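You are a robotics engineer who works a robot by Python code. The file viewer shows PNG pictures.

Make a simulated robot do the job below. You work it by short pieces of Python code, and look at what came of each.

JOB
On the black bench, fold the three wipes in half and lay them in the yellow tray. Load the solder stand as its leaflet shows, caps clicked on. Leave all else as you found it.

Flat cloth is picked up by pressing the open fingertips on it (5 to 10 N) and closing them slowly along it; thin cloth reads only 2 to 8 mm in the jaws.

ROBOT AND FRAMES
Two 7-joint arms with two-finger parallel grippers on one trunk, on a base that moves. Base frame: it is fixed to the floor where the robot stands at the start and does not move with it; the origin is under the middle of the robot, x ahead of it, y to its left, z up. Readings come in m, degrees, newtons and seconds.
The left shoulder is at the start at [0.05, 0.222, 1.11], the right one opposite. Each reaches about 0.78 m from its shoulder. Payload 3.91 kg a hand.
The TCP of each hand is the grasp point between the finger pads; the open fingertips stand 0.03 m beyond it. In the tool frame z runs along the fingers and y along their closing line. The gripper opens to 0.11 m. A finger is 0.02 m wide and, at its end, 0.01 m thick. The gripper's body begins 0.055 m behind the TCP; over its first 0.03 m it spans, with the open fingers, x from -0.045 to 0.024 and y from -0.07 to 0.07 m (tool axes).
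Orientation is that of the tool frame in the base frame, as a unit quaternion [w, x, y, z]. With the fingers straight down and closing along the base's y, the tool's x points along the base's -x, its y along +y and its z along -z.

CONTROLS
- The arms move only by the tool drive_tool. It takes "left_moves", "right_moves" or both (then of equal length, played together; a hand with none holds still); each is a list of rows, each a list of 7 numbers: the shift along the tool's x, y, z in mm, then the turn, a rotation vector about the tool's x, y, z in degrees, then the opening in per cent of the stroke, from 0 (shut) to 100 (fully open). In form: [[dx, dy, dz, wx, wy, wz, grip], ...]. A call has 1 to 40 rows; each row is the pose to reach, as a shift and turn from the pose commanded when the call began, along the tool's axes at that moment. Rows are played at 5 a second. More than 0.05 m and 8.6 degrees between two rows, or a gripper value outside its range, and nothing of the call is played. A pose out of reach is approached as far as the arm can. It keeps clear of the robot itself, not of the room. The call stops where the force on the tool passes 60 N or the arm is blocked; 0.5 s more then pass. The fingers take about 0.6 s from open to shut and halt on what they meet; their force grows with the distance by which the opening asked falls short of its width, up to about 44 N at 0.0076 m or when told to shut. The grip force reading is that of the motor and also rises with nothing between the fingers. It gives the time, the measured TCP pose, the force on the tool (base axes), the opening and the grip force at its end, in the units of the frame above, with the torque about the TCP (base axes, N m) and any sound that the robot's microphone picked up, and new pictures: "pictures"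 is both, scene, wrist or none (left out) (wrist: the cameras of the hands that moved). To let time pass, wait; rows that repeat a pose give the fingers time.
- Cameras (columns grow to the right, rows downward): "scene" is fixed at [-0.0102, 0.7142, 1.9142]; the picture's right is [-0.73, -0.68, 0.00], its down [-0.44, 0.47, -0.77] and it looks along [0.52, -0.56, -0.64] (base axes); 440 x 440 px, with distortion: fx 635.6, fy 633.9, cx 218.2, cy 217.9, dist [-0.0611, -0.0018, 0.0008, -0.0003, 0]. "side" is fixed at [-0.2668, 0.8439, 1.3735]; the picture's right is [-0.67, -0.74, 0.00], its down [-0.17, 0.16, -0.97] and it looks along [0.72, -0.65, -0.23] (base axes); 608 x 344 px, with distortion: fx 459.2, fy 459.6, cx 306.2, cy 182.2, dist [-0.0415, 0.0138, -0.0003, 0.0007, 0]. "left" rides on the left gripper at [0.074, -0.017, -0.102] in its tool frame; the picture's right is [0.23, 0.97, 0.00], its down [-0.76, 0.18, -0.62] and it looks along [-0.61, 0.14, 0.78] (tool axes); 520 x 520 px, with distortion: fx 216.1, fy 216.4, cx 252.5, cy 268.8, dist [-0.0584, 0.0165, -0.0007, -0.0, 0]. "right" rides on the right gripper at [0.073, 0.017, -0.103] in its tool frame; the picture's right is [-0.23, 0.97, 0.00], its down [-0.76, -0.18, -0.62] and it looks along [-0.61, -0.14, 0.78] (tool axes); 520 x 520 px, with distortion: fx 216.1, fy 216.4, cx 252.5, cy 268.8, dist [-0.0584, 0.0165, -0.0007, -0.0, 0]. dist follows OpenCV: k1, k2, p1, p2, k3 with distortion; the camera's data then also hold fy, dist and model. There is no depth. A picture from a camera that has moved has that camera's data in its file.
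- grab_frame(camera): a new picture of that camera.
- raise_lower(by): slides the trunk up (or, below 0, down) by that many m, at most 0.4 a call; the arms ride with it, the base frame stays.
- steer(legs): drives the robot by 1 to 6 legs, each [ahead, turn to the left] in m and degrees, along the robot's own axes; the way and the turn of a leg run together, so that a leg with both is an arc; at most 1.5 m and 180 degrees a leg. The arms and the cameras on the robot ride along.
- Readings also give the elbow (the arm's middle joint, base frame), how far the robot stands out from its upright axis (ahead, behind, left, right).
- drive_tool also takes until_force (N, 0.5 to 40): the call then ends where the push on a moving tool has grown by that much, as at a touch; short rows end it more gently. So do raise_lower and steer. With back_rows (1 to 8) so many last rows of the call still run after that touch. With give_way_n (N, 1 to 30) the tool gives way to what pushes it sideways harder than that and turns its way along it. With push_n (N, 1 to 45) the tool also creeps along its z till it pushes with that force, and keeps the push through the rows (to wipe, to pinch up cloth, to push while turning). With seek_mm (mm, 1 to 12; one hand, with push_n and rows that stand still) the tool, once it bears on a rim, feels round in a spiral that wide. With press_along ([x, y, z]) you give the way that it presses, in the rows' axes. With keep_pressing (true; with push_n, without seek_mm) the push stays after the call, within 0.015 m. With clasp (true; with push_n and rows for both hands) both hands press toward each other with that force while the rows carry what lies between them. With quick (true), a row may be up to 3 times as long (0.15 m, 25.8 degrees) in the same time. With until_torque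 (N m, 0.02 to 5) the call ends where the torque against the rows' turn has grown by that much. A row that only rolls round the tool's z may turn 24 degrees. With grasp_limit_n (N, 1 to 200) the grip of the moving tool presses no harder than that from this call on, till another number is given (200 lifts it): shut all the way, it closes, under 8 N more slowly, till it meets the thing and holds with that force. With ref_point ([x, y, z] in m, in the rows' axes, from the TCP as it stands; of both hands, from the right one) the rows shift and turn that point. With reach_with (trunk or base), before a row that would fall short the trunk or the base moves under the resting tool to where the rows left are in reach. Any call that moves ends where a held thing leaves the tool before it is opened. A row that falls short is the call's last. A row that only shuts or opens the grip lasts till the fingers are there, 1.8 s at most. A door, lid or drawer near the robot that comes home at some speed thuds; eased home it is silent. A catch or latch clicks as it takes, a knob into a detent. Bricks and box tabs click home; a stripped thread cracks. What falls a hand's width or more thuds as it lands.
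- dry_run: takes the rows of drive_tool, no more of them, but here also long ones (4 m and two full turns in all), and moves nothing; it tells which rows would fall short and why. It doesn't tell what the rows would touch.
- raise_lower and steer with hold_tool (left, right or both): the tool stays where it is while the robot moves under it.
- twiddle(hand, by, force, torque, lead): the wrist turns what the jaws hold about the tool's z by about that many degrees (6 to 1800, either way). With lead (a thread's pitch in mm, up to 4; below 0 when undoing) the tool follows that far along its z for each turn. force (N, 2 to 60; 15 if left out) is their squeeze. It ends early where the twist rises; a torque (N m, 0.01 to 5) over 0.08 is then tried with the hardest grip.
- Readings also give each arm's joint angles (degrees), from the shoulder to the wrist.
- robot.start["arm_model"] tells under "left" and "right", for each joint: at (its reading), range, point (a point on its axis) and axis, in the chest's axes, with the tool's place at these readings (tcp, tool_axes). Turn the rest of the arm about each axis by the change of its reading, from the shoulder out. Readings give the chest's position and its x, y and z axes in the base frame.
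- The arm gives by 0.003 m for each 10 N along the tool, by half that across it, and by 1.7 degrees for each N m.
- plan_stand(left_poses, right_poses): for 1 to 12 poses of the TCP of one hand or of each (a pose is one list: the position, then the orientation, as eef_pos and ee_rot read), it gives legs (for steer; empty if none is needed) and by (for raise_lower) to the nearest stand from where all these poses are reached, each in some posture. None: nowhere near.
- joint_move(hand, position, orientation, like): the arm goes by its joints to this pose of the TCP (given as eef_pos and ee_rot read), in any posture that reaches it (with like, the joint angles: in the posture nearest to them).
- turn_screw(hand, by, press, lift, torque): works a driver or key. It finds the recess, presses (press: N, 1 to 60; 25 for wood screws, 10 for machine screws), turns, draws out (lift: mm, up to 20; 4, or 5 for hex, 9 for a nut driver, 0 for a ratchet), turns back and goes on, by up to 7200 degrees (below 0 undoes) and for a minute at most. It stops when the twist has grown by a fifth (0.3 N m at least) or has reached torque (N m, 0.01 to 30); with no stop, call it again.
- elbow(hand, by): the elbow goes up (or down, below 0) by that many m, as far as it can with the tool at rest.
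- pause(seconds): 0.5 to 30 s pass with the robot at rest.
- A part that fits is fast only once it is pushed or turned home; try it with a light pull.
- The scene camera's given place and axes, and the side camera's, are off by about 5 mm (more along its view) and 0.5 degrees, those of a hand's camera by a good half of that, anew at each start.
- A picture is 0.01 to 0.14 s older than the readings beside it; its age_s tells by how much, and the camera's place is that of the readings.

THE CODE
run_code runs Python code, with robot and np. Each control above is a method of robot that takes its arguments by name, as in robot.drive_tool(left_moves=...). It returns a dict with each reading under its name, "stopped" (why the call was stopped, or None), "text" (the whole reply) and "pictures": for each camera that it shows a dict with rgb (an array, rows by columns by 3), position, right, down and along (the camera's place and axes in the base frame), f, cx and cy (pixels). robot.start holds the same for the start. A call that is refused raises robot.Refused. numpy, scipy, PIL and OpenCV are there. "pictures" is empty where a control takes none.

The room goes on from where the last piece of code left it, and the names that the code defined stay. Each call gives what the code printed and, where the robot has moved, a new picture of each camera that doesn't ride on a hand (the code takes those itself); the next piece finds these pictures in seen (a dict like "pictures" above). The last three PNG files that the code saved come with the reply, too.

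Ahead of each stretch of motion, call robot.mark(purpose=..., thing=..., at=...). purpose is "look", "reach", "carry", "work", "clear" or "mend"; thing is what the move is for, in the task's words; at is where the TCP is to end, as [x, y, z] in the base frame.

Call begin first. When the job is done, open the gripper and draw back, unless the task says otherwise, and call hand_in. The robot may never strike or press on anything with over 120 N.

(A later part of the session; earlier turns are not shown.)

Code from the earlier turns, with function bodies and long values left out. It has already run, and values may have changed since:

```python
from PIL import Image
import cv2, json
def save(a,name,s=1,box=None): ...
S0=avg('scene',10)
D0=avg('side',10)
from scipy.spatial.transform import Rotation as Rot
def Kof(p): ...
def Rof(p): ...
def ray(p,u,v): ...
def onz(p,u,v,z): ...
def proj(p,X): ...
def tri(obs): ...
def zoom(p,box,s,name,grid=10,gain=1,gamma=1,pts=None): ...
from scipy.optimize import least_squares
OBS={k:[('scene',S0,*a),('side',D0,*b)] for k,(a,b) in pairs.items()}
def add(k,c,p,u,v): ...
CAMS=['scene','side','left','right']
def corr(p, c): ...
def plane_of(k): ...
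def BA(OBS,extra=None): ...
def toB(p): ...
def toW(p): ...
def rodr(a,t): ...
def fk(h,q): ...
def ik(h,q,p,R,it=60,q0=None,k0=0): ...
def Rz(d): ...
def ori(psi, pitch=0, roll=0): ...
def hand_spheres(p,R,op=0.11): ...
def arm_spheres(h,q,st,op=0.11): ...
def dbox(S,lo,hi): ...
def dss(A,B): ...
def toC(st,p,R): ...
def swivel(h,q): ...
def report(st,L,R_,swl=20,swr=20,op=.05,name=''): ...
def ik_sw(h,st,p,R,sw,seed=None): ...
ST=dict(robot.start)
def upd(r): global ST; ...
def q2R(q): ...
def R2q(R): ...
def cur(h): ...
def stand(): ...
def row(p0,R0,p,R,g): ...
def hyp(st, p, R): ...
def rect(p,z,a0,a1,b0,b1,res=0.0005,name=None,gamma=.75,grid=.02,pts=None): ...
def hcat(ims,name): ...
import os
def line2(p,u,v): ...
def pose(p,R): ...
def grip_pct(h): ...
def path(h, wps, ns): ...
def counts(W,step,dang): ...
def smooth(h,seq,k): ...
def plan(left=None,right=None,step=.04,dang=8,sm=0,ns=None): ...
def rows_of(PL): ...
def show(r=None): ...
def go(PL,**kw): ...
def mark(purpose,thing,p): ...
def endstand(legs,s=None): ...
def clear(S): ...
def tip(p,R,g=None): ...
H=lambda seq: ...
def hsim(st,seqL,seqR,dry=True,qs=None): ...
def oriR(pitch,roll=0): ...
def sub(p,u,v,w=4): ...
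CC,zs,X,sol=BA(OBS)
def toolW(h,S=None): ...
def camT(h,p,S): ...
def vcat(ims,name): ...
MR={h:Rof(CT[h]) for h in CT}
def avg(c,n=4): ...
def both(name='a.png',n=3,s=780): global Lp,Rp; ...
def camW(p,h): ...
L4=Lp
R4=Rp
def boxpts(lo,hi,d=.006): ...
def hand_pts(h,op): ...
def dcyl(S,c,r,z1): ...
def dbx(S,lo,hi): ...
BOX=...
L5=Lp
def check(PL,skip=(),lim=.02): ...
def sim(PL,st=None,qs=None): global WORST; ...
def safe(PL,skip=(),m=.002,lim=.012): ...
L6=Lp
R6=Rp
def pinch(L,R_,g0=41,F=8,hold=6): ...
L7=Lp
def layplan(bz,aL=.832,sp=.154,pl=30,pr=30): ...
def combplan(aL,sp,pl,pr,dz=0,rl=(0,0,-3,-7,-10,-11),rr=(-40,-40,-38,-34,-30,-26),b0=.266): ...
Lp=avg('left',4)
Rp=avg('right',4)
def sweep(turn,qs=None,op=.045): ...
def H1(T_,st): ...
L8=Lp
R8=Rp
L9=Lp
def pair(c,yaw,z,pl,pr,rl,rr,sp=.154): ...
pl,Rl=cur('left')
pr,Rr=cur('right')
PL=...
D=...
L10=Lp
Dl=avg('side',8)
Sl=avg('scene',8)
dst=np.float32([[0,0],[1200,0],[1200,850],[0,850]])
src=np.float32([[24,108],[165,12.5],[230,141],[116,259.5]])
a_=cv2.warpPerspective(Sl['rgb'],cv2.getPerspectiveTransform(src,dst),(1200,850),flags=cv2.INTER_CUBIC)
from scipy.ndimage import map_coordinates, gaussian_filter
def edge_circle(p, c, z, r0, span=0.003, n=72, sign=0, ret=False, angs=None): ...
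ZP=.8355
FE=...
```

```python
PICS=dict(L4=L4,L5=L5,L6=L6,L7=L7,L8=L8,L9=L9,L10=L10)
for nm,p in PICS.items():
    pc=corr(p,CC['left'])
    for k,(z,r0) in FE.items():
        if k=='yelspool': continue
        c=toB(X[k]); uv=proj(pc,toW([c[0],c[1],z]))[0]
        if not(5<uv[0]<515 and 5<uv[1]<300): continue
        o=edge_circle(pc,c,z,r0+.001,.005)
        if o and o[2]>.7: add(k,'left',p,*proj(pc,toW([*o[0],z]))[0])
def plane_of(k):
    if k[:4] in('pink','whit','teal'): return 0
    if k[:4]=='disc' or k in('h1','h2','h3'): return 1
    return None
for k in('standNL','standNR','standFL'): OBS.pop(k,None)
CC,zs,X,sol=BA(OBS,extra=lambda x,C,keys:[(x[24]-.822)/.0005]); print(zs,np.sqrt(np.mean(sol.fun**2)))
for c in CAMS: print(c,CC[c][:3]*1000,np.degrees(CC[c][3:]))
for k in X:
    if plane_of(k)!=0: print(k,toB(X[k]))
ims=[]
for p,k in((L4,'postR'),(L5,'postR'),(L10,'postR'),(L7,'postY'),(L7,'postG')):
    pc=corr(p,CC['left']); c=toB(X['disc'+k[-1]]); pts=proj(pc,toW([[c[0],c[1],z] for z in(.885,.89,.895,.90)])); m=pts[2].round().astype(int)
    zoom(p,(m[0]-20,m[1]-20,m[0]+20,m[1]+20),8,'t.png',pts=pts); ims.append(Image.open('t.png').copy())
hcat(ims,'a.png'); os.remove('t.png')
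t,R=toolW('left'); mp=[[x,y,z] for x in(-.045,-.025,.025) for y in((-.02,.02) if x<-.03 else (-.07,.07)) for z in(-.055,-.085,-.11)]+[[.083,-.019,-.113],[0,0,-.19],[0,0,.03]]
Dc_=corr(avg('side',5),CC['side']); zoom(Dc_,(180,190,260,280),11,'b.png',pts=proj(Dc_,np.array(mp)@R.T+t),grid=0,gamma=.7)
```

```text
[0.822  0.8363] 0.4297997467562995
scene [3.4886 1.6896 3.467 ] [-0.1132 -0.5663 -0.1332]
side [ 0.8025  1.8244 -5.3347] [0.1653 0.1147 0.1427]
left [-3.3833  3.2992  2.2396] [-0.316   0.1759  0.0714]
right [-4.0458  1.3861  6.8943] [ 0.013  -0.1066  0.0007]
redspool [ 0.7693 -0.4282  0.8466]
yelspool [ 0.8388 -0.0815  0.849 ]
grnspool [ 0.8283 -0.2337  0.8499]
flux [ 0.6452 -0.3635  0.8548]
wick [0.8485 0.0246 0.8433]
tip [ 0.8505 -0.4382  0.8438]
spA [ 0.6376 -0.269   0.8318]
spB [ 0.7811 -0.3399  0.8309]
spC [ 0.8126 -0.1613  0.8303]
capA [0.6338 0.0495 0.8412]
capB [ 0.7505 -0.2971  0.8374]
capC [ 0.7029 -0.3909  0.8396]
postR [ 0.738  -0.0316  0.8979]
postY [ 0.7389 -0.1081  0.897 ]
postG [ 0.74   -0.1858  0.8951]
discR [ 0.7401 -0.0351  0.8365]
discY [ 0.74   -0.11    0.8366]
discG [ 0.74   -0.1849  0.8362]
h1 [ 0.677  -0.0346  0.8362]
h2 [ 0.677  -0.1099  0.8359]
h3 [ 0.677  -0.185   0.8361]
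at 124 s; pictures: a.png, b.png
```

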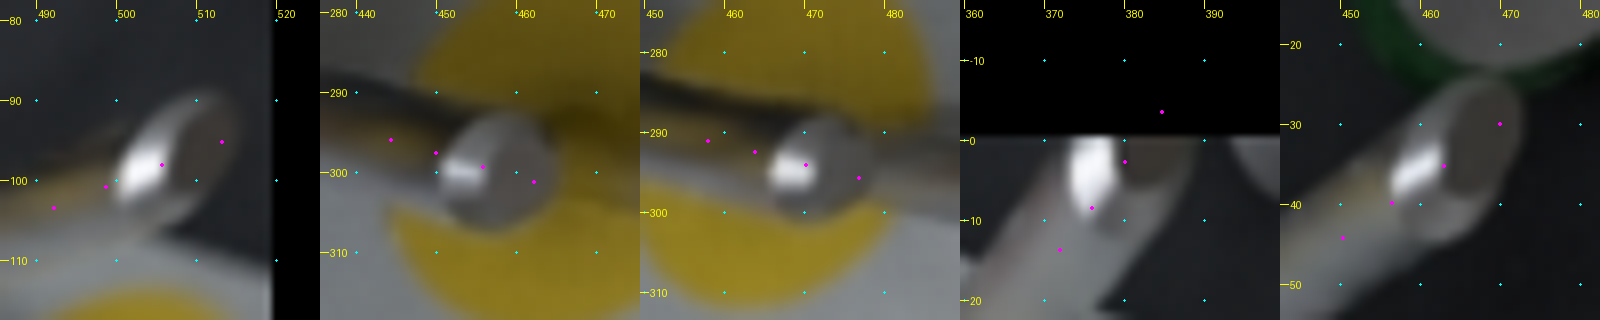

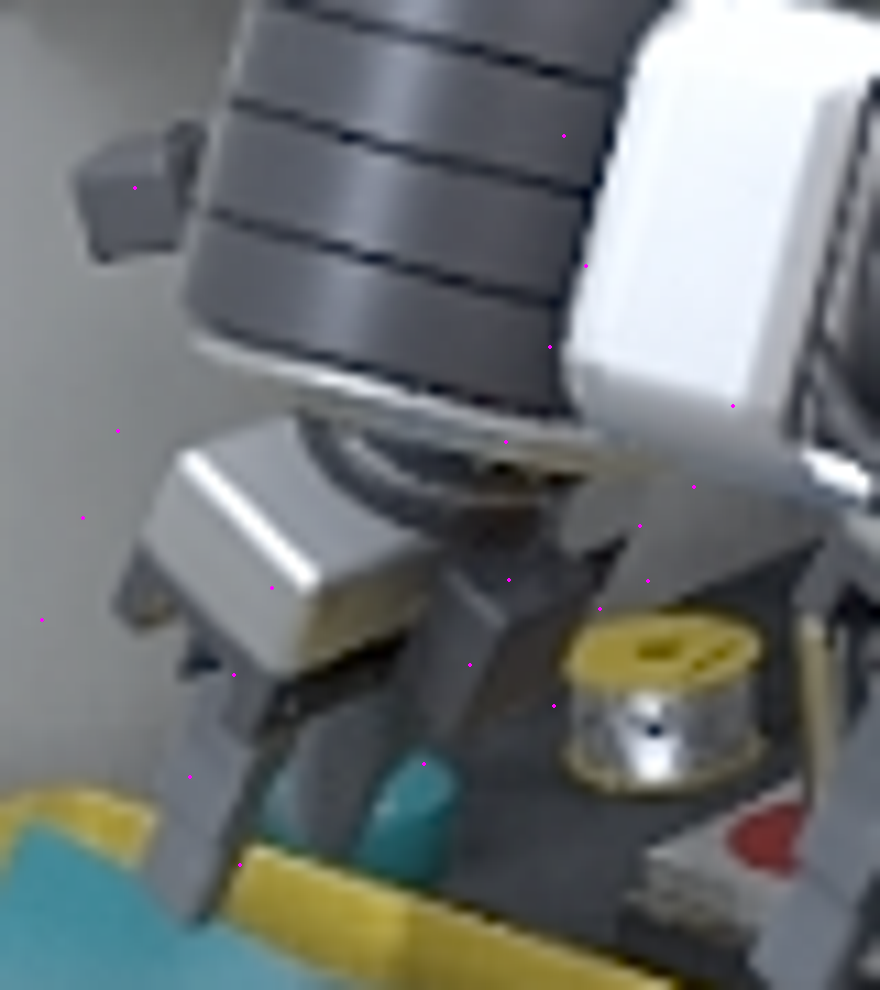

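```python
ZB=.8213; ZP=.8362; ZT=.898
BODY=np.r_[boxpts([-.026,-.057,-.11],[.026,.057,-.055]),boxpts([-.046,-.023,-.105],[-.026,.023,-.055])]
POS={k:toB(X[k])[:2].copy() for k in X if plane_of(k)!=0}
for c in 'RYG': POS['post'+c]=POS['disc'+c].copy()
DIM=dict(redspool=(.027,.028),yelspool=(.027,.028),grnspool=(.027,.028),flux=(.021,.034),wick=(.025,.022),tip=(.016,.023),spA=(.014,.011),spB=(.014,.011),spC=(.014,.011),capA=(.0125,.021),capB=(.0125,.021),capC=(.0125,.021))
CYL={k:[POS[k].copy(),DIM[k][0],ZB+DIM[k][1]] for k in DIM}
for c in 'RYG': CYL['post'+c]=[POS['post'+c].copy(),.005,ZT]
BOX['plate']=([.643,-.221,.8],[.775,.002,ZP]); BOX['bench']=([.354,-.51,.79],[.91,.272,ZB])
def gp(c,zc,psi,pitch,g=None,fw=0):
    R=ori(psi,pitch); corner=np.r_[np.array(c[:2])+fw*Rz(psi)[:2,0],zc]
    return (corner-R@np.array([-.01,0,.03]),R,g)
def pct(w): return float(w/.1102*100)
def hclear(h,T_,op,skip=()):
    p,R=T_[:2]; S=np.concatenate(hand_pts(h,op)); S=np.c_[S[:,:3]@R.T+p,S[:,3]]; w={}
    for k,(c,r_,z1) in CYL.items():
        if k not in skip and np.hypot(*(p[:2]-c))<.25: w[k]=dcyl(S,c,r_,z1)
    for k,(lo,hi) in BOX.items():
        if k not in skip: w[k]=dbx(S,lo,hi)
    k=min(w,key=w.get); return k,round(w[k]*1000)
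for pitch in(34,38,42):
    print('pitch',pitch,'hover over post',[(psi,hclear('right',gp(POS['postG'],ZT+.006+.004,psi,pitch),.028,('postG',))) for psi in(0,20,40)])
    for k,zc in(('spA',.003),('spB',.003),('spC',.003),('redspool',.005),('yelspool',.005),('grnspool',.005),('capA',.006),('capB',.006),('capC',.006),('wick',.012),('tip',.012),('flux',.014)):
        print('  ',k,[(psi,)+hclear('right',gp(POS[k],ZB+zc,psi,pitch),2*DIM[k][0]+.014,(k,'bench')) for psi in(-30,-15,0,15,30,45,60,75,90)])
```

```text
pitch 34 hover over post [(0, ('shelf', 12)), (20, ('shelf', 7)), (40, ('shelf', -3))]
   spA [(-30, 'plate', 10), (-15, 'plate', 10), (0, 'plate', 14), (15, 'plate', 14), (30, 'plate', 14), (45, 'plate', 21), (60, 'flux', 22), (75, 'flux', 19), (90, 'flux', 19)]
   spB [(-30, 'capB', 19), (-15, 'capB', 13), (0, 'capB', 5), (15, 'capB', 0), (30, 'capB', 1), (45, 'capB', 5), (60, 'capB', 5), (75, 'capB', 7), (90, 'capB', 14)]
   spC [(-30, 'postG', -4), (-15, 'postG', -2), (0, 'postG', -4), (15, 'postG', -4), (30, 'postG', -2), (45, 'postG', -2), (60, 'postG', -4), (75, 'postG', 3), (90, 'plate', 3)]
   redspool [(-30, 'spB', 26), (-15, 'spB', 24), (0, 'spB', 29), (15, 'capC', 26), (30, 'capC', 16), (45, 'capC', 11), (60, 'capC', 12), (75, 'tip', 15), (90, 'tip', 13)]
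   yelspool [(-30, 'postR', 10), (-15, 'postR', 9), (0, 'postY', 4), (15, 'postY', 5), (30, 'postY', 4), (45, 'postY', 15), (60, 'postY', 11), (75, 'plate', 12), (90, 'plate', 13)]
   grnspool [(-30, 'postG', 5), (-15, 'postG', 2), (0, 'spC', 11), (15, 'postG', 9), (30, 'spC', 14), (45, 'plate', 11), (60, 'strutR', 5), (75, 'strutR', 6), (90, 'strutR', 7)]
   capA [(-30, 'rimR', -2), (-15, 'rimN', -2), (0, 'rimN', -2), (15, 'rimN', -2), (30, 'rimR', -2), (45, 'rimR', 0), (60, 'rimR', 6), (75, 'rimR', 12), (90, 'rimR', 15)]
   capB [(-30, 'spB', 18), (-15, 'spB', 12), (0, 'spB', 8), (15, 'spB', 8), (30, 'spB', 9), (45, 'spB', 9), (60, 'spB', 10), (75, 'spB', 14), (90, 'spB', 21)]
   capC [(-30, 'flux', 22), (-15, 'flux', 20), (0, 'flux', 15), (15, 'flux', 7), (30, 'flux', 2), (45, 'flux', 2), (60, 'flux', 5), (75, 'flux', 5), (90, 'flux', 8)]
   wick [(-30, 'rimR', 6), (-15, 'rimR', 4), (0, 'rimR', 6), (15, 'rimR', 8), (30, 'rimR', 11), (45, 'rimR', 15), (60, 'back', 15), (75, 'back', 11), (90, 'back', 5)]
   tip [(-30, 'strutR', 28), (-15, 'redspool', 34), (0, 'redspool', 34), (15, 'redspool', 32), (30, 'redspool', 23), (45, 'redspool', 17), (60, 'redspool', 13), (75, 'back', 9), (90, 'back', 3)]
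   flux [(-30, 'capC', 40), (-15, 'capC', 37), (0, 'capC', 29), (15, 'capC', 20), (30, 'capC', 13), (45, 'capC', 11), (60, 'capC', 13), (75, 'capC', 9), (90, 'capC', 12)]
pitch 38 hover over post [(0, ('shelf', 28)), (20, ('shelf', 22)), (40, ('shelf', 8))]
   spA [(-30, 'plate', 9), (-15, 'plate', 10), (0, 'plate', 15), (15, 'plate', 14), (30, 'plate', 15), (45, 'plate', 22), (60, 'flux', 17), (75, 'flux', 14), (90, 'flux', 14)]
   spB [(-30, 'capB', 17), (-15, 'capB', 11), (0, 'capB', 4), (15, 'capB', -1), (30, 'capB', 1), (45, 'capB', 5), (60, 'capB', 5), (75, 'capB', 8), (90, 'capB', 14)]
   spC [(-30, 'postG', -3), (-15, 'postG', -2), (0, 'postY', -5), (15, 'postG', -4), (30, 'postG', -4), (45, 'postG', -3), (60, 'postG', -3), (75, 'plate', 2), (90, 'plate', 2)]
   redspool [(-30, 'spB', 25), (-15, 'spB', 24), (0, 'spB', 29), (15, 'capC', 23), (30, 'capC', 14), (45, 'capC', 10), (60, 'capC', 12), (75, 'tip', 16), (90, 'tip', 13)]
   yelspool [(-30, 'postR', 3), (-15, 'postR', 3), (0, 'postY', 1), (15, 'postY', -2), (30, 'postY', -2), (45, 'postY', 7), (60, 'postY', 9), (75, 'plate', 11), (90, 'plate', 13)]
   grnspool [(-30, 'postG', -2), (-15, 'postG', -3), (0, 'postG', 6), (15, 'postG', 8), (30, 'spC', 15), (45, 'plate', 10), (60, 'plate', 5), (75, 'plate', 10), (90, 'plate', 9)]
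   capA [(-30, 'rimR', -2), (-15, 'rimN', -2), (0, 'rimR', -1), (15, 'rimR', -1), (30, 'rimR', -2), (45, 'rimR', 1), (60, 'rimR', 7), (75, 'rimR', 13), (90, 'rimR', 16)]
   capB [(-30, 'spB', 20), (-15, 'spB', 13), (0, 'spB', 9), (15, 'spB', 8), (30, 'spB', 9), (45, 'spB', 9), (60, 'spB', 9), (75, 'spB', 13), (90, 'spB', 20)]
   capC [(-30, 'flux', 17), (-15, 'flux', 16), (0, 'flux', 12), (15, 'flux', 5), (30, 'flux', 0), (45, 'flux', 2), (60, 'flux', 5), (75, 'flux', 5), (90, 'redspool', 8)]
   wick [(-30, 'rimR', 4), (-15, 'rimR', 4), (0, 'rimR', 6), (15, 'rimR', 8), (30, 'rimR', 12), (45, 'rimR', 16), (60, 'back', 16), (75, 'back', 12), (90, 'back', 5)]
   tip [(-30, 'redspool', 28), (-15, 'redspool', 29), (0, 'redspool', 29), (15, 'redspool', 29), (30, 'redspool', 21), (45, 'redspool', 15), (60, 'redspool', 12), (75, 'back', 11), (90, 'back', 3)]
   flux [(-30, 'capC', 41), (-15, 'capC', 38), (0, 'capC', 30), (15, 'capC', 21), (30, 'capC', 14), (45, 'capC', 12), (60, 'capC', 13), (75, 'capC', 8), (90, 'capC', 10)]
pitch 42 hover over post [(0, ('shelf', 31)), (20, ('shelf', 31)), (40, ('shelf', 21))]
   spA [(-30, 'plate', 8), (-15, 'plate', 10), (0, 'plate', 16), (15, 'plate', 14), (30, 'plate', 16), (45, 'flux', 21), (60, 'flux', 13), (75, 'flux', 8), (90, 'flux', 8)]
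   spB [(-30, 'capB', 14), (-15, 'capB', 9), (0, 'capB', 2), (15, 'capB', -2), (30, 'capB', 1), (45, 'capB', 6), (60, 'capB', 6), (75, 'capB', 8), (90, 'redspool', 14)]
   spC [(-30, 'postG', -3), (-15, 'postG', -2), (0, 'postY', -5), (15, 'postG', -4), (30, 'postG', -4), (45, 'postG', -3), (60, 'postG', -3), (75, 'plate', 1), (90, 'plate', 1)]
   redspool [(-30, 'capC', 23), (-15, 'capC', 23), (0, 'capC', 25), (15, 'capC', 21), (30, 'capC', 12), (45, 'capC', 10), (60, 'capC', 12), (75, 'tip', 16), (90, 'tip', 13)]
   yelspool [(-30, 'postR', -4), (-15, 'postR', -2), (0, 'postY', 1), (15, 'postY', -3), (30, 'postY', -3), (45, 'postY', 0), (60, 'postY', 9), (75, 'plate', 11), (90, 'plate', 12)]
   grnspool [(-30, 'postG', -4), (-15, 'postG', -3), (0, 'postG', -1), (15, 'postG', 8), (30, 'spC', 15), (45, 'plate', 9), (60, 'plate', 4), (75, 'plate', 10), (90, 'plate', 9)]
   capA [(-30, 'rimR', -2), (-15, 'rimR', -2), (0, 'rimR', -1), (15, 'rimR', -1), (30, 'rimR', -1), (45, 'rimR', 2), (60, 'rimR', 8), (75, 'rimR', 14), (90, 'rimR', 17)]
   capB [(-30, 'spB', 21), (-15, 'spB', 15), (0, 'spB', 11), (15, 'spB', 8), (30, 'spB', 9), (45, 'spB', 8), (60, 'spB', 8), (75, 'spB', 11), (90, 'spB', 18)]
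   capC [(-30, 'flux', 11), (-15, 'flux', 11), (0, 'flux', 9), (15, 'flux', 2), (30, 'flux', -1), (45, 'flux', 2), (60, 'flux', 5), (75, 'flux', 6), (90, 'redspool', 6)]
   wick [(-30, 'rimR', 3), (-15, 'rimR', 3), (0, 'rimR', 6), (15, 'postR', 8), (30, 'postR', 9), (45, 'postR', 11), (60, 'postR', 17), (75, 'back', 12), (90, 'back', 5)]
   tip [(-30, 'redspool', 23), (-15, 'redspool', 23), (0, 'redspool', 23), (15, 'redspool', 23), (30, 'redspool', 18), (45, 'redspool', 13), (60, 'redspool', 11), (75, 'back', 12), (90, 'back', 3)]
   flux [(-30, 'spA', 41), (-15, 'spA', 37), (0, 'capC', 31), (15, 'capC', 22), (30, 'capC', 15), (45, 'capC', 12), (60, 'capC', 13), (75, 'capC', 8), (90, 'capC', 9)]
at 124 s; pictures: none, as the robot has not moved
```

```python
print([(psi,pitch)+hclear('right',gp(POS['spC'],ZB+.003,psi,pitch),.037,('spC','bench')) for pitch in(35,38) for psi in(70,75,80,85,90,95)])
KEY=dict(spA=gp(POS['spA'],ZB+.003,10,37),spB=gp(POS['spB'],ZB+.003,-20,37),spC=gp(POS['spC'],ZB+.003,80,37),red=gp(POS['redspool'],ZB+.005,0,37),yel=gp(POS['yelspool'],ZB+.005,55,37),grn=gp(POS['grnspool'],ZB+.005,30,37),capA=gp(POS['capA'],ZB+.006,75,37),capB=gp(POS['capB'],ZB+.006,-15,37),capC=gp(POS['capC'],ZB+.006,-15,37),wick=gp(POS['wick'],ZB+.012,40,36),tip=gp(POS['tip'],ZB+.012,-5,40),flux=gp(POS['flux'],ZB+.014,0,30),
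 hR=gp(POS['postR'],.908,5,37),hG=gp(POS['postG'],.908,0,37),pR=gp(POS['postR'],.84,5,37),pG=gp(POS['postG'],.84,0,37))
s=stand()
for th,zc in((15,1.11),(22,1.11),(22,1.04),(28,1.11)):
    st=[s[0],s[1],th,zc]; print('==',st[2:]); seed=np.radians([100,40,-110,80,-80,60,0])
    for k,T_ in KEY.items():
        q,e=ik_sw('right',st,T_[0],T_[1],15,seed=seed); S_,el,wr=arm_spheres('right',q,st,.04); c=clear(S_)
        print(f"   {k:5s} e {e*1000:3.0f} q {np.degrees(q).round().astype(int)} wall {c['wall']*1000:.0f} shelf {c['shelf']*1000:.0f} el {el.round(2)}")
```

```text
[(70, 35, 'postG', -2), (75, 35, 'postG', 3), (80, 35, 'plate', 3), (85, 35, 'plate', 3), (90, 35, 'plate', 3), (95, 35, 'plate', 4), (70, 38, 'postG', -1), (75, 38, 'plate', 2), (80, 38, 'plate', 2), (85, 38, 'plate', 2), (90, 38, 'plate', 3), (95, 38, 'plate', 3)]
== [15, 1.11]
   spA   e   0 q [  54   94  -76  115 -125   38   45] wall 24 shelf 118 el [ 0.29 -0.44  1.11]
   spB   e   0 q [  87   69 -107   76 -119   47   60] wall 83 shelf 80 el [ 0.4  -0.38  1.1 ]
   spC   e  12 q [  80   31 -111    8  -28   78  -96] wall 213 shelf 60 el [ 0.5  -0.22  1.06]
   red   e   0 q [ 80  77 -99  62 -82  36  -1] wall 37 shelf 110 el [ 0.37 -0.4   1.09]
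   yel   e   0 q [  84   37 -104   39  -49   49  -53] wall 219 shelf 52 el [ 0.49 -0.24  1.08]
   grn   e   0 q [  84   57 -104   55  -65   39  -28] wall 128 shelf 63 el [ 0.45 -0.34  1.09]
   capA  e   0 q [  92   50 -112   99  -80   33  -18] wall 158 shelf 96 el [ 0.47 -0.31  1.11]
   capB  e   0 q [  92   72 -112   89 -125   49   66] wall 72 shelf 88 el [ 0.39 -0.39  1.11]
   capC  e   0 q [ 110   87 -130   92 -120   42   52] wall 34 shelf 108 el [ 0.32 -0.43  1.11]
   wick  e   0 q [  86   25 -106   43  -72   40  -12] wall 279 shelf 44 el [ 0.51 -0.18  1.09]
   tip   e   0 q [ 78  52 -97  19 -63  39 -22] wall 32 shelf 77 el [ 0.46 -0.32  1.07]
   flux  e   0 q [  54   96  -73  101 -105   44   29] wall 22 shelf 104 el [ 0.28 -0.44  1.12]
   hR    e   0 q [ 103   46 -112   97 -118   61   72] wall 174 shelf 23 el [ 0.47 -0.29  1.15]
   hG    e   0 q [ 113   66 -124  100 -115   54   60] wall 90 shelf 24 el [ 0.41 -0.37  1.15]
   pR    e   0 q [  93   45 -111   95 -127   57   77] wall 180 shelf 78 el [ 0.48 -0.28  1.12]
   pG    e   0 q [  96   66 -115   98 -125   49   65] wall 93 shelf 81 el [ 0.42 -0.37  1.12]
== [22, 1.11]
   spA   e   0 q [  81  106 -105  118 -125   37   42] wall 32 shelf 118 el [ 0.29 -0.43  1.11]
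   spB   e   0 q [  87   81 -107   82 -121   47   61] wall 81 shelf 79 el [ 0.41 -0.38  1.1 ]
   spC   e   0 q [ 79  46 -99  20 -39  77 -94] wall 209 shelf 55 el [ 0.51 -0.24  1.07]
   red   e   0 q [ 39  88 -58  66 -82  35  -2] wall 37 shelf 109 el [ 0.37 -0.4   1.1 ]
   yel   e   0 q [  85   52 -104   52  -54   45  -48] wall 195 shelf 47 el [ 0.5  -0.27  1.09]
   grn   e   0 q [  84   70 -103   63  -68   38  -25] wall 118 shelf 61 el [ 0.45 -0.35  1.09]
   capA  e   0 q [  94   61 -115  106  -85   33  -14] wall 153 shelf 94 el [ 0.48 -0.31  1.11]
   capB  e   0 q [ 101   84 -121   95 -127   49   66] wall 71 shelf 88 el [ 0.39 -0.39  1.11]
   capC  e   0 q [  83   99 -103   95 -121   41   51] wall 40 shelf 108 el [ 0.32 -0.42  1.11]
   wick  e   0 q [  87   40 -106   57  -80   38   -3] wall 254 shelf 38 el [ 0.52 -0.21  1.09]
   tip   e   0 q [ 75  69 -93  35 -70  36 -14] wall 32 shelf 79 el [ 0.45 -0.34  1.08]
   flux  e   0 q [  77  108  -96  104 -104   43   26] wall 31 shelf 104 el [ 0.28 -0.43  1.12]
   hR    e   0 q [ 108   57 -117  104 -120   62   75] wall 169 shelf 23 el [ 0.49 -0.29  1.16]
   hG    e   0 q [ 134   76 -145  106 -117   54   61] wall 88 shelf 24 el [ 0.41 -0.38  1.16]
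   pR    e   0 q [  95   56 -114  102 -130   58   80] wall 175 shelf 76 el [ 0.49 -0.29  1.12]
   pG    e   0 q [ 104   77 -124  104 -128   49   67] wall 91 shelf 81 el [ 0.42 -0.37  1.12]
== [22, 1.04]
   spA   e   0 q [  62  111  -76  122 -110   41   36] wall 34 shelf 118 el [ 0.27 -0.43  1.09]
   spB   e   0 q [ 132   81 -145   85 -113   52   56] wall 76 shelf 84 el [ 0.4  -0.39  1.07]
   spC   e   0 q [  91   51 -106   31  -39   78  -86] wall 196 shelf 69 el [ 0.5  -0.27  1.04]
   red   e   0 q [ 23  93 -33  70 -84  44   0] wall 37 shelf 111 el [ 0.36 -0.41  1.05]
   yel   e   0 q [  97   54 -110   57  -54   50  -43] wall 185 shelf 63 el [ 0.5  -0.28  1.06]
   grn   e   0 q [ 106   71 -120   67  -67   43  -21] wall 112 shelf 71 el [ 0.44 -0.35  1.06]
   capA  e   0 q [ 110   62 -120  109  -77   39  -14] wall 146 shelf 98 el [ 0.47 -0.32  1.08]
   capB  e   0 q [ 137   86 -145   98 -119   58   58] wall 64 shelf 88 el [ 0.38 -0.4   1.05]
   capC  e   0 q [  55  104  -69   98 -110   47   46] wall 39 shelf 108 el [ 0.31 -0.42  1.08]
   wick  e   0 q [  97   41 -109   60  -77   44   -1] wall 246 shelf 53 el [ 0.52 -0.22  1.06]
   tip   e   0 q [  97   72 -112   41  -72   42   -8] wall 32 shelf 90 el [ 0.44 -0.35  1.05]
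   flux  e   0 q [ 60 112 -72 107 -94  49  23] wall 34 shelf 104 el [ 0.27 -0.43  1.09]
   hR    e   0 q [ 120   56 -119  103 -110   66   69] wall 167 shelf 23 el [ 0.47 -0.3   1.12]
   hG    e   0 q [ 146   75 -145  106 -107   62   54] wall 86 shelf 24 el [ 0.4  -0.38  1.1 ]
   pR    e   0 q [ 108   57 -117  104 -120   62   75] wall 169 shelf 81 el [ 0.48 -0.29  1.09]
   pG    e   0 q [ 135   76 -145  106 -116   54   61] wall 88 shelf 81 el [ 0.41 -0.38  1.09]
== [28, 1.11]
   spA   e   0 q [  84  117 -109  120 -124   36   38] wall 44 shelf 118 el [ 0.28 -0.42  1.12]
   spB   e   0 q [ 105   92 -124   86 -122   47   60] wall 83 shelf 79 el [ 0.4  -0.38  1.1 ]
   spC   e   0 q [ 78  61 -97  36 -41  71 -90] wall 192 shelf 50 el [ 0.51 -0.27  1.08]
   red   e   0 q [ 100   99 -119   69  -82   35   -4] wall 37 shelf 109 el [ 0.37 -0.4   1.1 ]
   yel   e   0 q [  85   63 -104   60  -56   43  -46] wall 184 shelf 44 el [ 0.51 -0.28  1.09]
   grn   e   0 q [ 80  81 -99  68 -69  37 -24] wall 116 shelf 60 el [ 0.45 -0.35  1.1 ]
   capA  e   0 q [  97   71 -118  111  -88   32  -12] wall 150 shelf 92 el [ 0.48 -0.31  1.11]
   capB  e   0 q [  74   95  -94   98 -127   48   66] wall 75 shelf 88 el [ 0.39 -0.39  1.11]
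   capC  e   0 q [  86  109 -107   97 -120   40   48] wall 49 shelf 108 el [ 0.32 -0.41  1.11]
   wick  e   0 q [  88   51 -107   66  -85   37    3] wall 241 shelf 33 el [ 0.54 -0.22  1.1 ]
   tip   e   0 q [ 63  80 -81  41 -71  35 -13] wall 32 shelf 78 el [ 0.45 -0.35  1.08]
   flux  e   0 q [  81  118 -101  106 -103   43   23] wall 44 shelf 104 el [ 0.28 -0.42  1.13]
   hR    e   0 q [ 116   66 -125  110 -121   62   76] wall 166 shelf 23 el [ 0.49 -0.3   1.16]
   hG    e   0 q [  27   93  -33  111 -120   60   57] wall 83 shelf 24 el [ 0.41 -0.38  1.12]
   pR    e   0 q [  98   66 -117  107 -132   59   82] wall 172 shelf 74 el [ 0.5  -0.29  1.12]
   pG    e   0 q [ 109   89 -126  108 -130   52   64] wall 89 shelf 81 el [ 0.41 -0.37  1.11]
at 124 s; pictures: none, as the robot has not moved
```

```python
Dc=corr(D0,CC['side']); Sc=corr(S0,CC['scene'])
def onplane(p,u,v,ax,val):
    o,d=ray(p,u,v); o,d=toB(o),toB(d); return o+d*(val-o[ax])/d[ax]
b0=onplane(Dc,179,187.5,0,.908); print('bracket foot',b0,'strut top',onplane(Dc,217,175,1,b0[1]),'scene',onplane(Sc,28,353,0,.908))
print('shelf',toB(tri([(Sc,114.5,274.3),(Dc,232,166.3)])[0]),toB(tri([(Sc,114.8,283),(Dc,232,175.7)])[0]),toB(onz(Sc,243,142,1.155)))
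PL=plan(left=[tip([.83,.145,.885],ori(0,35,14),0),tip([.858,.122,.868],ori(0,38,18),0),tip([.860,.112,.842],ori(0,38,18),0),tip([.860,.108,.841],ori(0,38,18),0),tip([.83,.135,.885],ori(0,36,12),0),tip([.76,.16,.895],ori(0,32,5),0)],
        right=[tip([.55,.04,.90],ori(160,-12),35),tip([.54,.01,.90],ori(148,-8),35),tip([.535,-.015,.90],ori(135,-3),35),tip([.535,-.02,.90],ori(128,0),35),tip([.53,-.04,.90],ori(115,5),35),tip([.525,-.06,.90],ori(102,10),35)],ns=[3,2,2,1,2,2])
print(safe(PL))
```

```text
bracket foot [0.908  0.0759 1.0637] strut top [0.7603 0.0759 1.1176] scene [0.908  0.1507 0.8398]
shelf [0.6716 0.1138 1.1567] [0.6743 0.1127 1.1337] [ 0.6686 -0.3532  1.155 ]
rows 12 {'left err': (0, 0), 'l wall': (596, 7), 'l back': (39, 6), 'l shelf': (32, 0), 'right err': (0, 0), 'r wall': (146, 11), 'r back': (296, 8), 'r shelf': (84, 9), 'arm-arm': (48, 0)}
  end left [ 102   33 -115   81 -104   52   65] sw 21
  end right [ 114   25 -120   99  -63   62  -48] sw 28
  left {'fing:rimR': (8, 7), 'fing:bench': (11, 7)}
  right {}
True
at 124 s; pictures: scene, side
```

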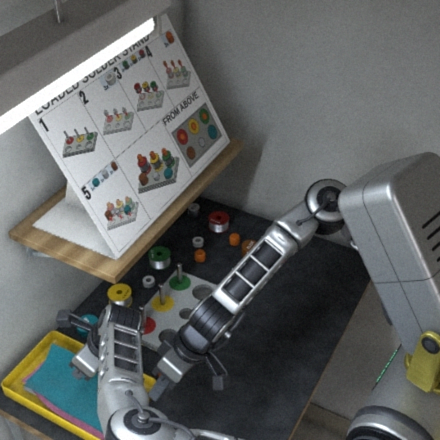

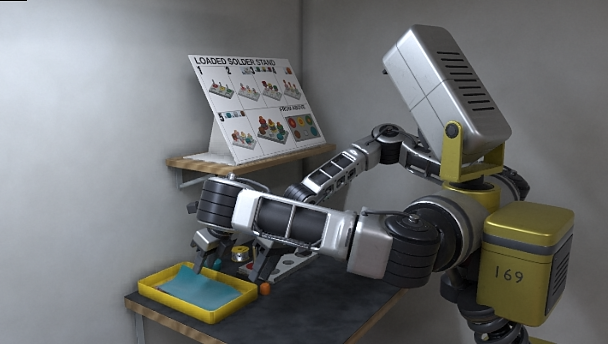

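```python
BOX['shelf']=([.669,-.355,1.133],[.92,.115,1.158])
for nm,bc in(('L',.076),('R',-.314)):
    BOX.pop('strut'+nm)
    for i,(a0,a1,z0) in enumerate(((.72,.77,1.11),(.77,.82,1.092),(.82,.87,1.072),(.87,.92,1.05))): BOX[f'strut{nm}{i}']=([a0,bc-.012,z0],[a1,bc+.012,1.14])
def clear(S):
    return dict(wall=(S[:,1]-S[:,3]).min()+.535,back=.91-(S[:,0]+S[:,3]).max(),shelf=min(dbox(S,[.669,-.355,1.133],[.92,.115,1.16]),dbox(S,[.69,-.34,1.16],[.92,.1,1.5])))
mark('work','teal wipe',PL['left'][7][0])
r=go(PL); show(r); both(n=3)
D=avg('side',3); zoom(D,(135,240,265,330),9,'b.png',grid=0,gamma=.8)
```

```text
t 127.1 stopped None stand [ 0.106  0.051 -6.816  1.11 ] {}
  left p [0.745  0.162  0.9205] z [ 0.533 -0.072 -0.843] x [0.846 0.051 0.53 ] op 0.0 gf 34.2 F [ 1.6 -0.4  0.4] q [ 102   33 -114   81 -104   53   66] sw 20 el [0.45 0.38 1.15]
  right p [ 0.526  -0.0648  0.9303] z [-0.033  0.168 -0.985] x [-0.208  0.963  0.171] op 0.0381 gf 0.0 F [-0.  -0.6  0.7] q [ 114   25 -119   99  -63   63  -47] sw 28 el [ 0.37 -0.32  1.21]
at 127 s; pictures: scene, side, a.png, b.png
```

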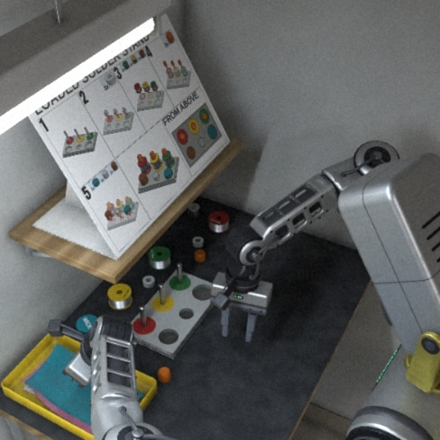

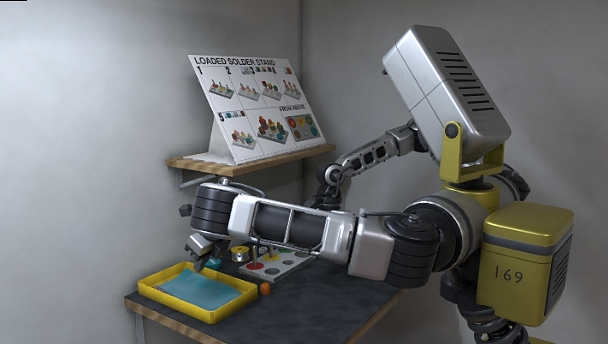

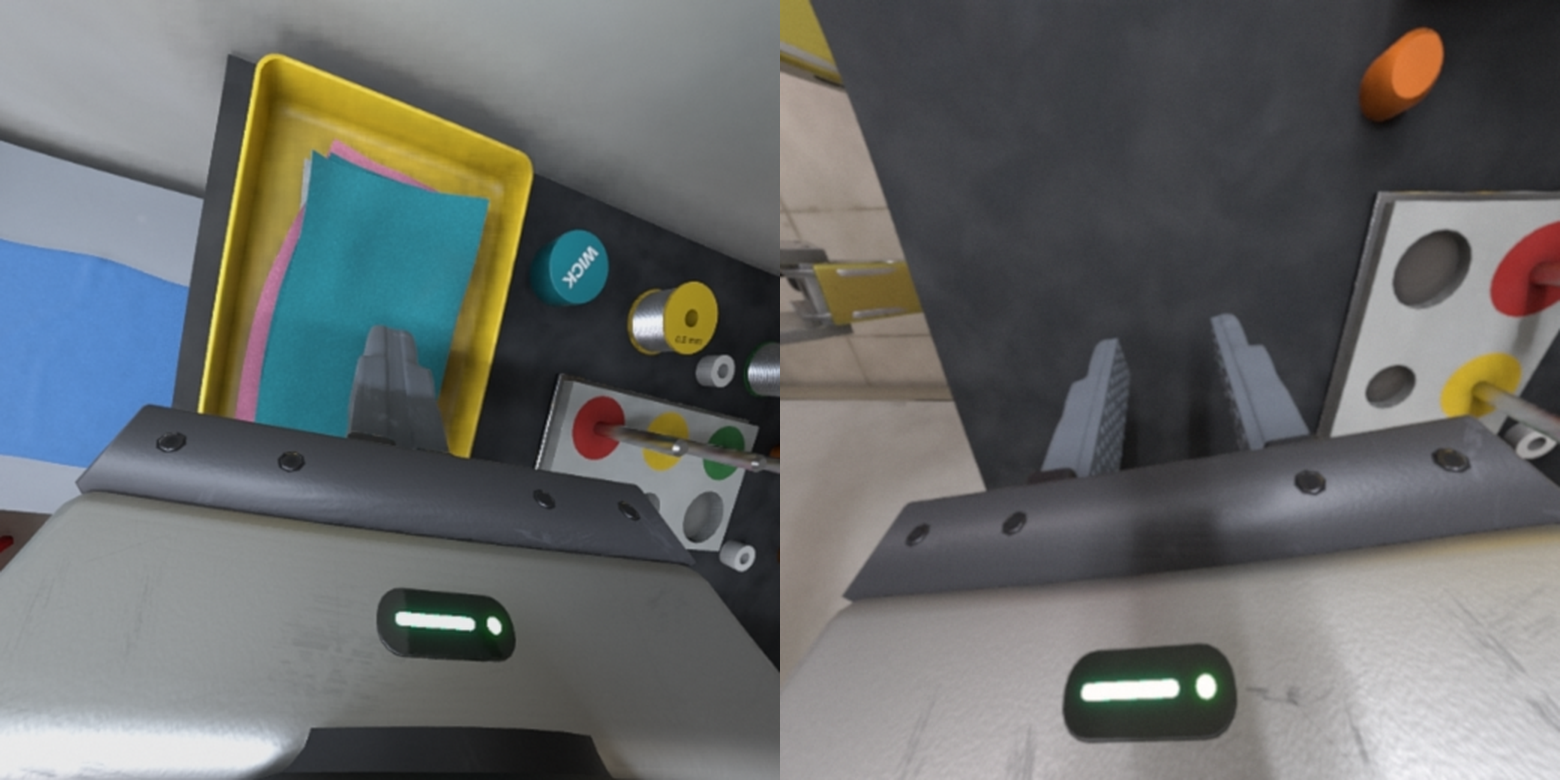

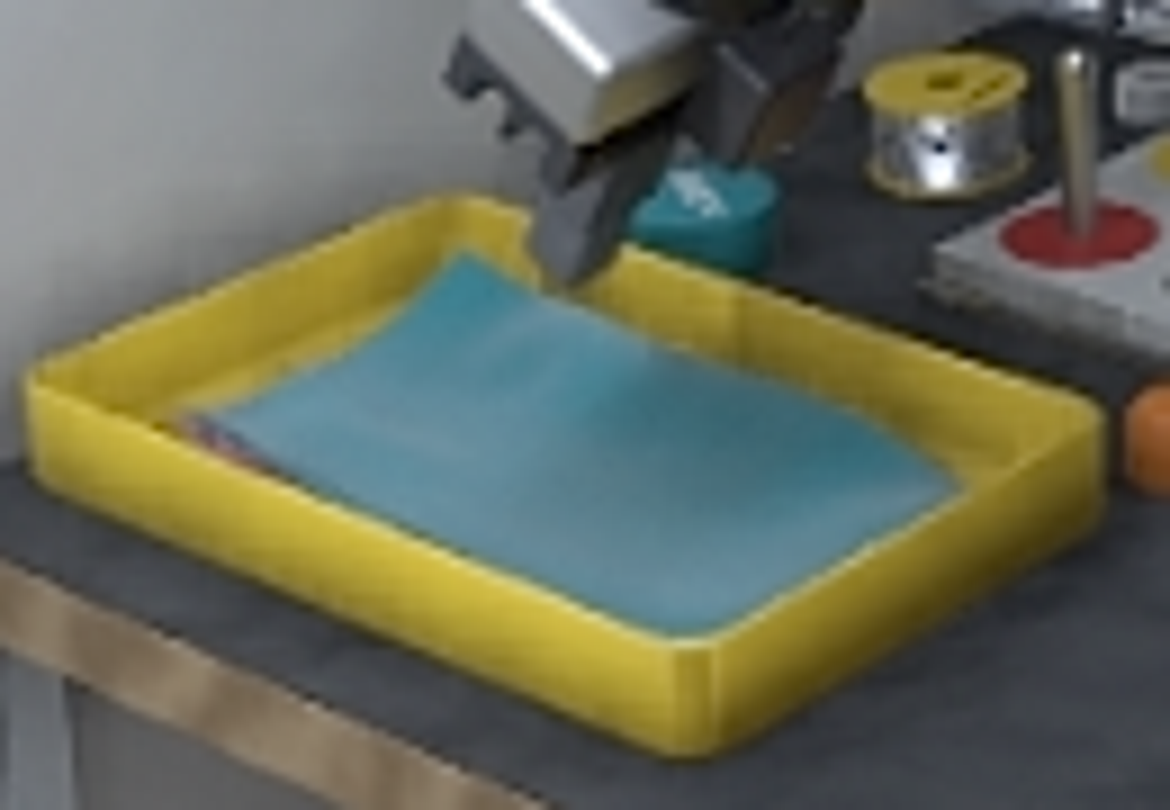

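```python
R11=Rp; L11=Lp
PL=plan(left=[tip([.62,.19,.91],ori(0,24,0),50),tip([.47,.22,.94],ori(0,14,0),100)],step=.04,sm=1)
Q=sim(PL)
if safe(PL):
    mark('clear','teal wipe',PL['left'][-1][0]); r=go(PL); show(r)
    s=stand(); TURN=21-s[2]
    mark('reach','spacer',[.81,-.17,.87])
    r=upd(robot.steer(legs=[[0,float(TURN)]],hold_tool='right')); show(r)
```

```text
rows 8 {'left err': (0, 0), 'l wall': (637, 0), 'l back': (154, 0), 'l shelf': (53, 0), 'arm-arm': (102, 3)}
  end left [ 123   61 -115  139  -90   80   83] sw 13
rows 8 {'left err': (0, 0), 'l wall': (637, 0), 'l back': (154, 0), 'l shelf': (53, 0), 'arm-arm': (102, 3)}
  end left [ 123   61 -115  139  -90   80   83] sw 13
  left {}
t 129.2 stopped None stand [ 0.106  0.051 -6.816  1.11 ] {}
  left p [0.4627 0.2197 0.9698] z [ 0.247 -0.004 -0.969] x [0.969 0.002 0.247] op 0.1102 gf 0.1 F [ 1.2 -1.6  0.9] q [ 122   61 -114  139  -90   80   83] sw 12 el [0.35 0.5  1.19]
  right p [ 0.526  -0.0649  0.93  ] z [-0.033  0.168 -0.985] x [-0.208  0.963  0.171] op 0.0381 gf 0.0 F [0.3 0.2 0. ] q [ 114   25 -119   99  -63   63  -47] sw 28 el [ 0.37 -0.32  1.21]
t 133.8 stopped None stand [ 0.106  0.051 20.938  1.11 ] {}
  left p [0.3424 0.3666 0.9694] z [ 0.212  0.112 -0.971] x [0.858 0.454 0.24 ] op 0.1102 gf 0.1 F [ 1.1  0.1 -1.7] q [ 123   61 -114  139  -90   80   83] sw 12 el [0.11 0.56 1.19]
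  right p [ 0.5265 -0.0644  0.9303] z [-0.035  0.168 -0.985] x [-0.206  0.963  0.172] op 0.0381 gf 0.0 F [1.6 0.2 1.6] q [ 132   68 -136  125  -76   68  -32] sw 16 el [ 0.42 -0.36  1.18]
at 134 s; pictures: scene, side
```

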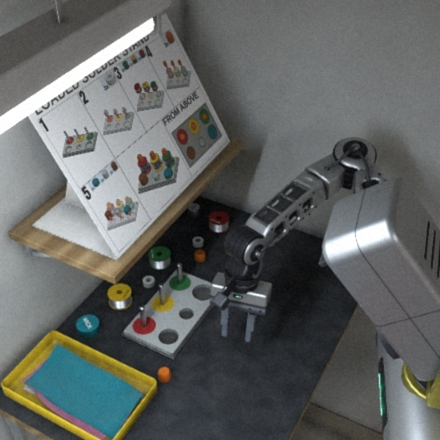

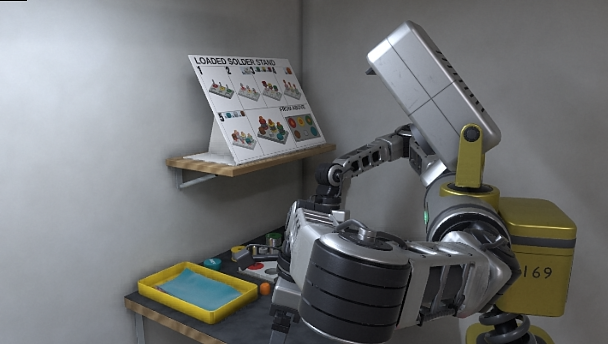

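```python
c=POS['spC']; g=pct(.038)
PL=plan(right=[gp([.64,-.11],.908,85,42,g),gp([.765,-.145],.909,80,47,g),gp([c[0]-.003,c[1]],.885,80,42,g),gp(c,ZB+.024,80,38,g)],step=[.035,.035,.025,.02],dang=7,sm=1)
if safe(PL):
    mark('reach','spacer',PL['right'][-1][0]); r=go(PL); show(r)
    Rp=avg('right',4); save(Rp['rgb'],'a.png',2)
```

```text
rows 15 {'right err': (0, 0), 'r wall': (68, 4), 'r back': (37, 14), 'r shelf': (5, 10), 'arm-arm': (336, 0)}
  end right [  87   43 -127   20  -14   76  -96] sw 38
  right {'body:strutR1': (-9, 11), 'body:strutR2': (1, 12), 'body:strutR0': (3, 8)}
NOT RUN: every row is in reach
at 134 s; pictures: scene, side
```

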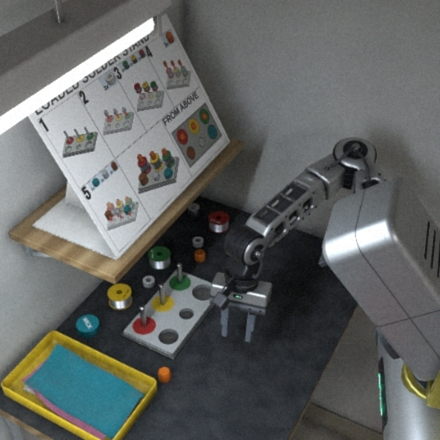

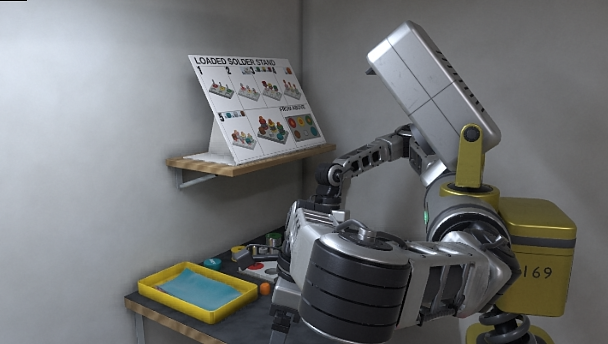

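```python
for k in list(BOX):
    if k.startswith('strut'): BOX.pop(k)
for nm,bc in(('L',.076),('R',-.314)):
    for i,a0 in enumerate(np.arange(.72,.91,.02)): BOX[f'strut{nm}{i}']=([a0,bc-.011,1.118-(a0+.02-.76)*.365-.004],[a0+.02,bc+.011,1.14])
def forearm_clear(S): return min(dbox(S,*BOX[k]) for k in BOX if k.startswith('strut'))
def clear(S):
    return dict(wall=(S[:,1]-S[:,3]).min()+.535,back=.91-(S[:,0]+S[:,3]).max(),shelf=min(dbox(S,[.669,-.355,1.133],[.92,.115,1.16]),dbox(S,[.69,-.34,1.16],[.92,.1,1.5])),strut=forearm_clear(S[:14]))
PL=plan(right=[gp([.64,-.09],.908,78,43,g),gp([.762,-.10],.908,62,49,g),gp([.797,-.128],.876,74,43,g),gp(c,ZB+.024,80,38,g)],step=[.035,.035,.025,.02],dang=7,sm=1)
check(PL); s=stand()
for zc,sw in((1.11,16),(1.11,0),(1.05,16),(1.05,5)):
    st=[s[0],s[1],s[2],zc]; q,e=ik_sw('right',st,*cur('right'),sw,seed=np.radians(ST['right_joint angles'])); print(zc,sw,np.degrees(q).round())
    sim(PL,st=st,qs={'left':np.radians(ST['left_joint angles']),'right':q})
```

```text
right {'fing:postY': (5, 11), 'fing:plate': (13, 15), 'fing:spC': (14, 15), 'body:postG': (19, 14), 'fing:postG': (19, 14)}
1.11 16 [ 132.   68. -137.  125.  -76.   68.  -33.]
rows 16 {'right err': (0, 0), 'r wall': (67, 4), 'r back': (37, 15), 'r shelf': (17, 11), 'r strut': (29, 12), 'arm-arm': (334, 0)}
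  end right [  86   44 -121   20  -19   77  -96] sw 33
1.11 0 [ 96.  74. -95. 125. -83.  81. -30.]
rows 16 {'right err': (0, 0), 'r wall': (65, 4), 'r back': (37, 15), 'r shelf': (26, 7), 'r strut': (32, 13), 'arm-arm': (334, 0)}
  end right [ 80  45 -92  20 -45  79 -92] sw 8
1.05 16 [ 145.   66. -140.  124.  -66.   74.  -35.]
rows 16 {'right err': (0, 0), 'r wall': (66, 4), 'r back': (37, 15), 'r shelf': (26, 7), 'r strut': (32, 13), 'arm-arm': (337, 0)}
  end right [  97   47 -127   28  -20   78  -90] sw 32
1.05 5 [ 125.   71. -115.  124.  -72.   83.  -31.]
rows 16 {'right err': (0, 0), 'r wall': (65, 5), 'r back': (38, 15), 'r shelf': (26, 7), 'r strut': (33, 13), 'arm-arm': (337, 0)}
  end right [  93   49 -112   28  -34   79  -88] sw 19
at 134 s; pictures: none, as the robot has not moved
```

```python
PL=plan(right=[gp([.64,-.09],.911,78,43,g),gp([.772,-.10],.911,62,50,g),gp([.80,-.13],.876,74,43,g),gp(c,ZB+.024,80,38,g)],step=[.035,.035,.025,.02],dang=7,sm=1)
if safe(PL):
    mark('reach','spacer',PL['right'][-1][0]); r=go(PL); show(r)
    Rp=avg('right',4); save(Rp['rgb'],'a.png',2)
```

```text
rows 16 {'right err': (0, 0), 'r wall': (67, 4), 'r back': (37, 15), 'r shelf': (16, 12), 'r strut': (28, 12), 'arm-arm': (334, 0)}
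  end right [  86   44 -122   20  -19   77  -96] sw 33
  right {'fing:postY': (10, 11)}
t 137.5 stopped None stand [ 0.106  0.051 20.942  1.108] {}
  left p [0.3421 0.3666 0.9694] z [ 0.212  0.112 -0.971] x [0.858 0.454 0.24 ] op 0.1102 gf 0.0 F [ 0.8 -0.6  0. ] q [ 123   61 -114  139  -90   80   82] sw 12 el [0.11 0.56 1.19]
  right p [ 0.8103 -0.1718  0.8752] z [ 0.104  0.607 -0.788] x [0.137 0.776 0.615] op 0.0381 gf 0.0 F [0.5 0.7 0.5] q [  85   45 -114   20  -26   77  -94] sw 27 el [ 0.51 -0.24  1.08]
at 138 s; pictures: scene, side, a.png
```

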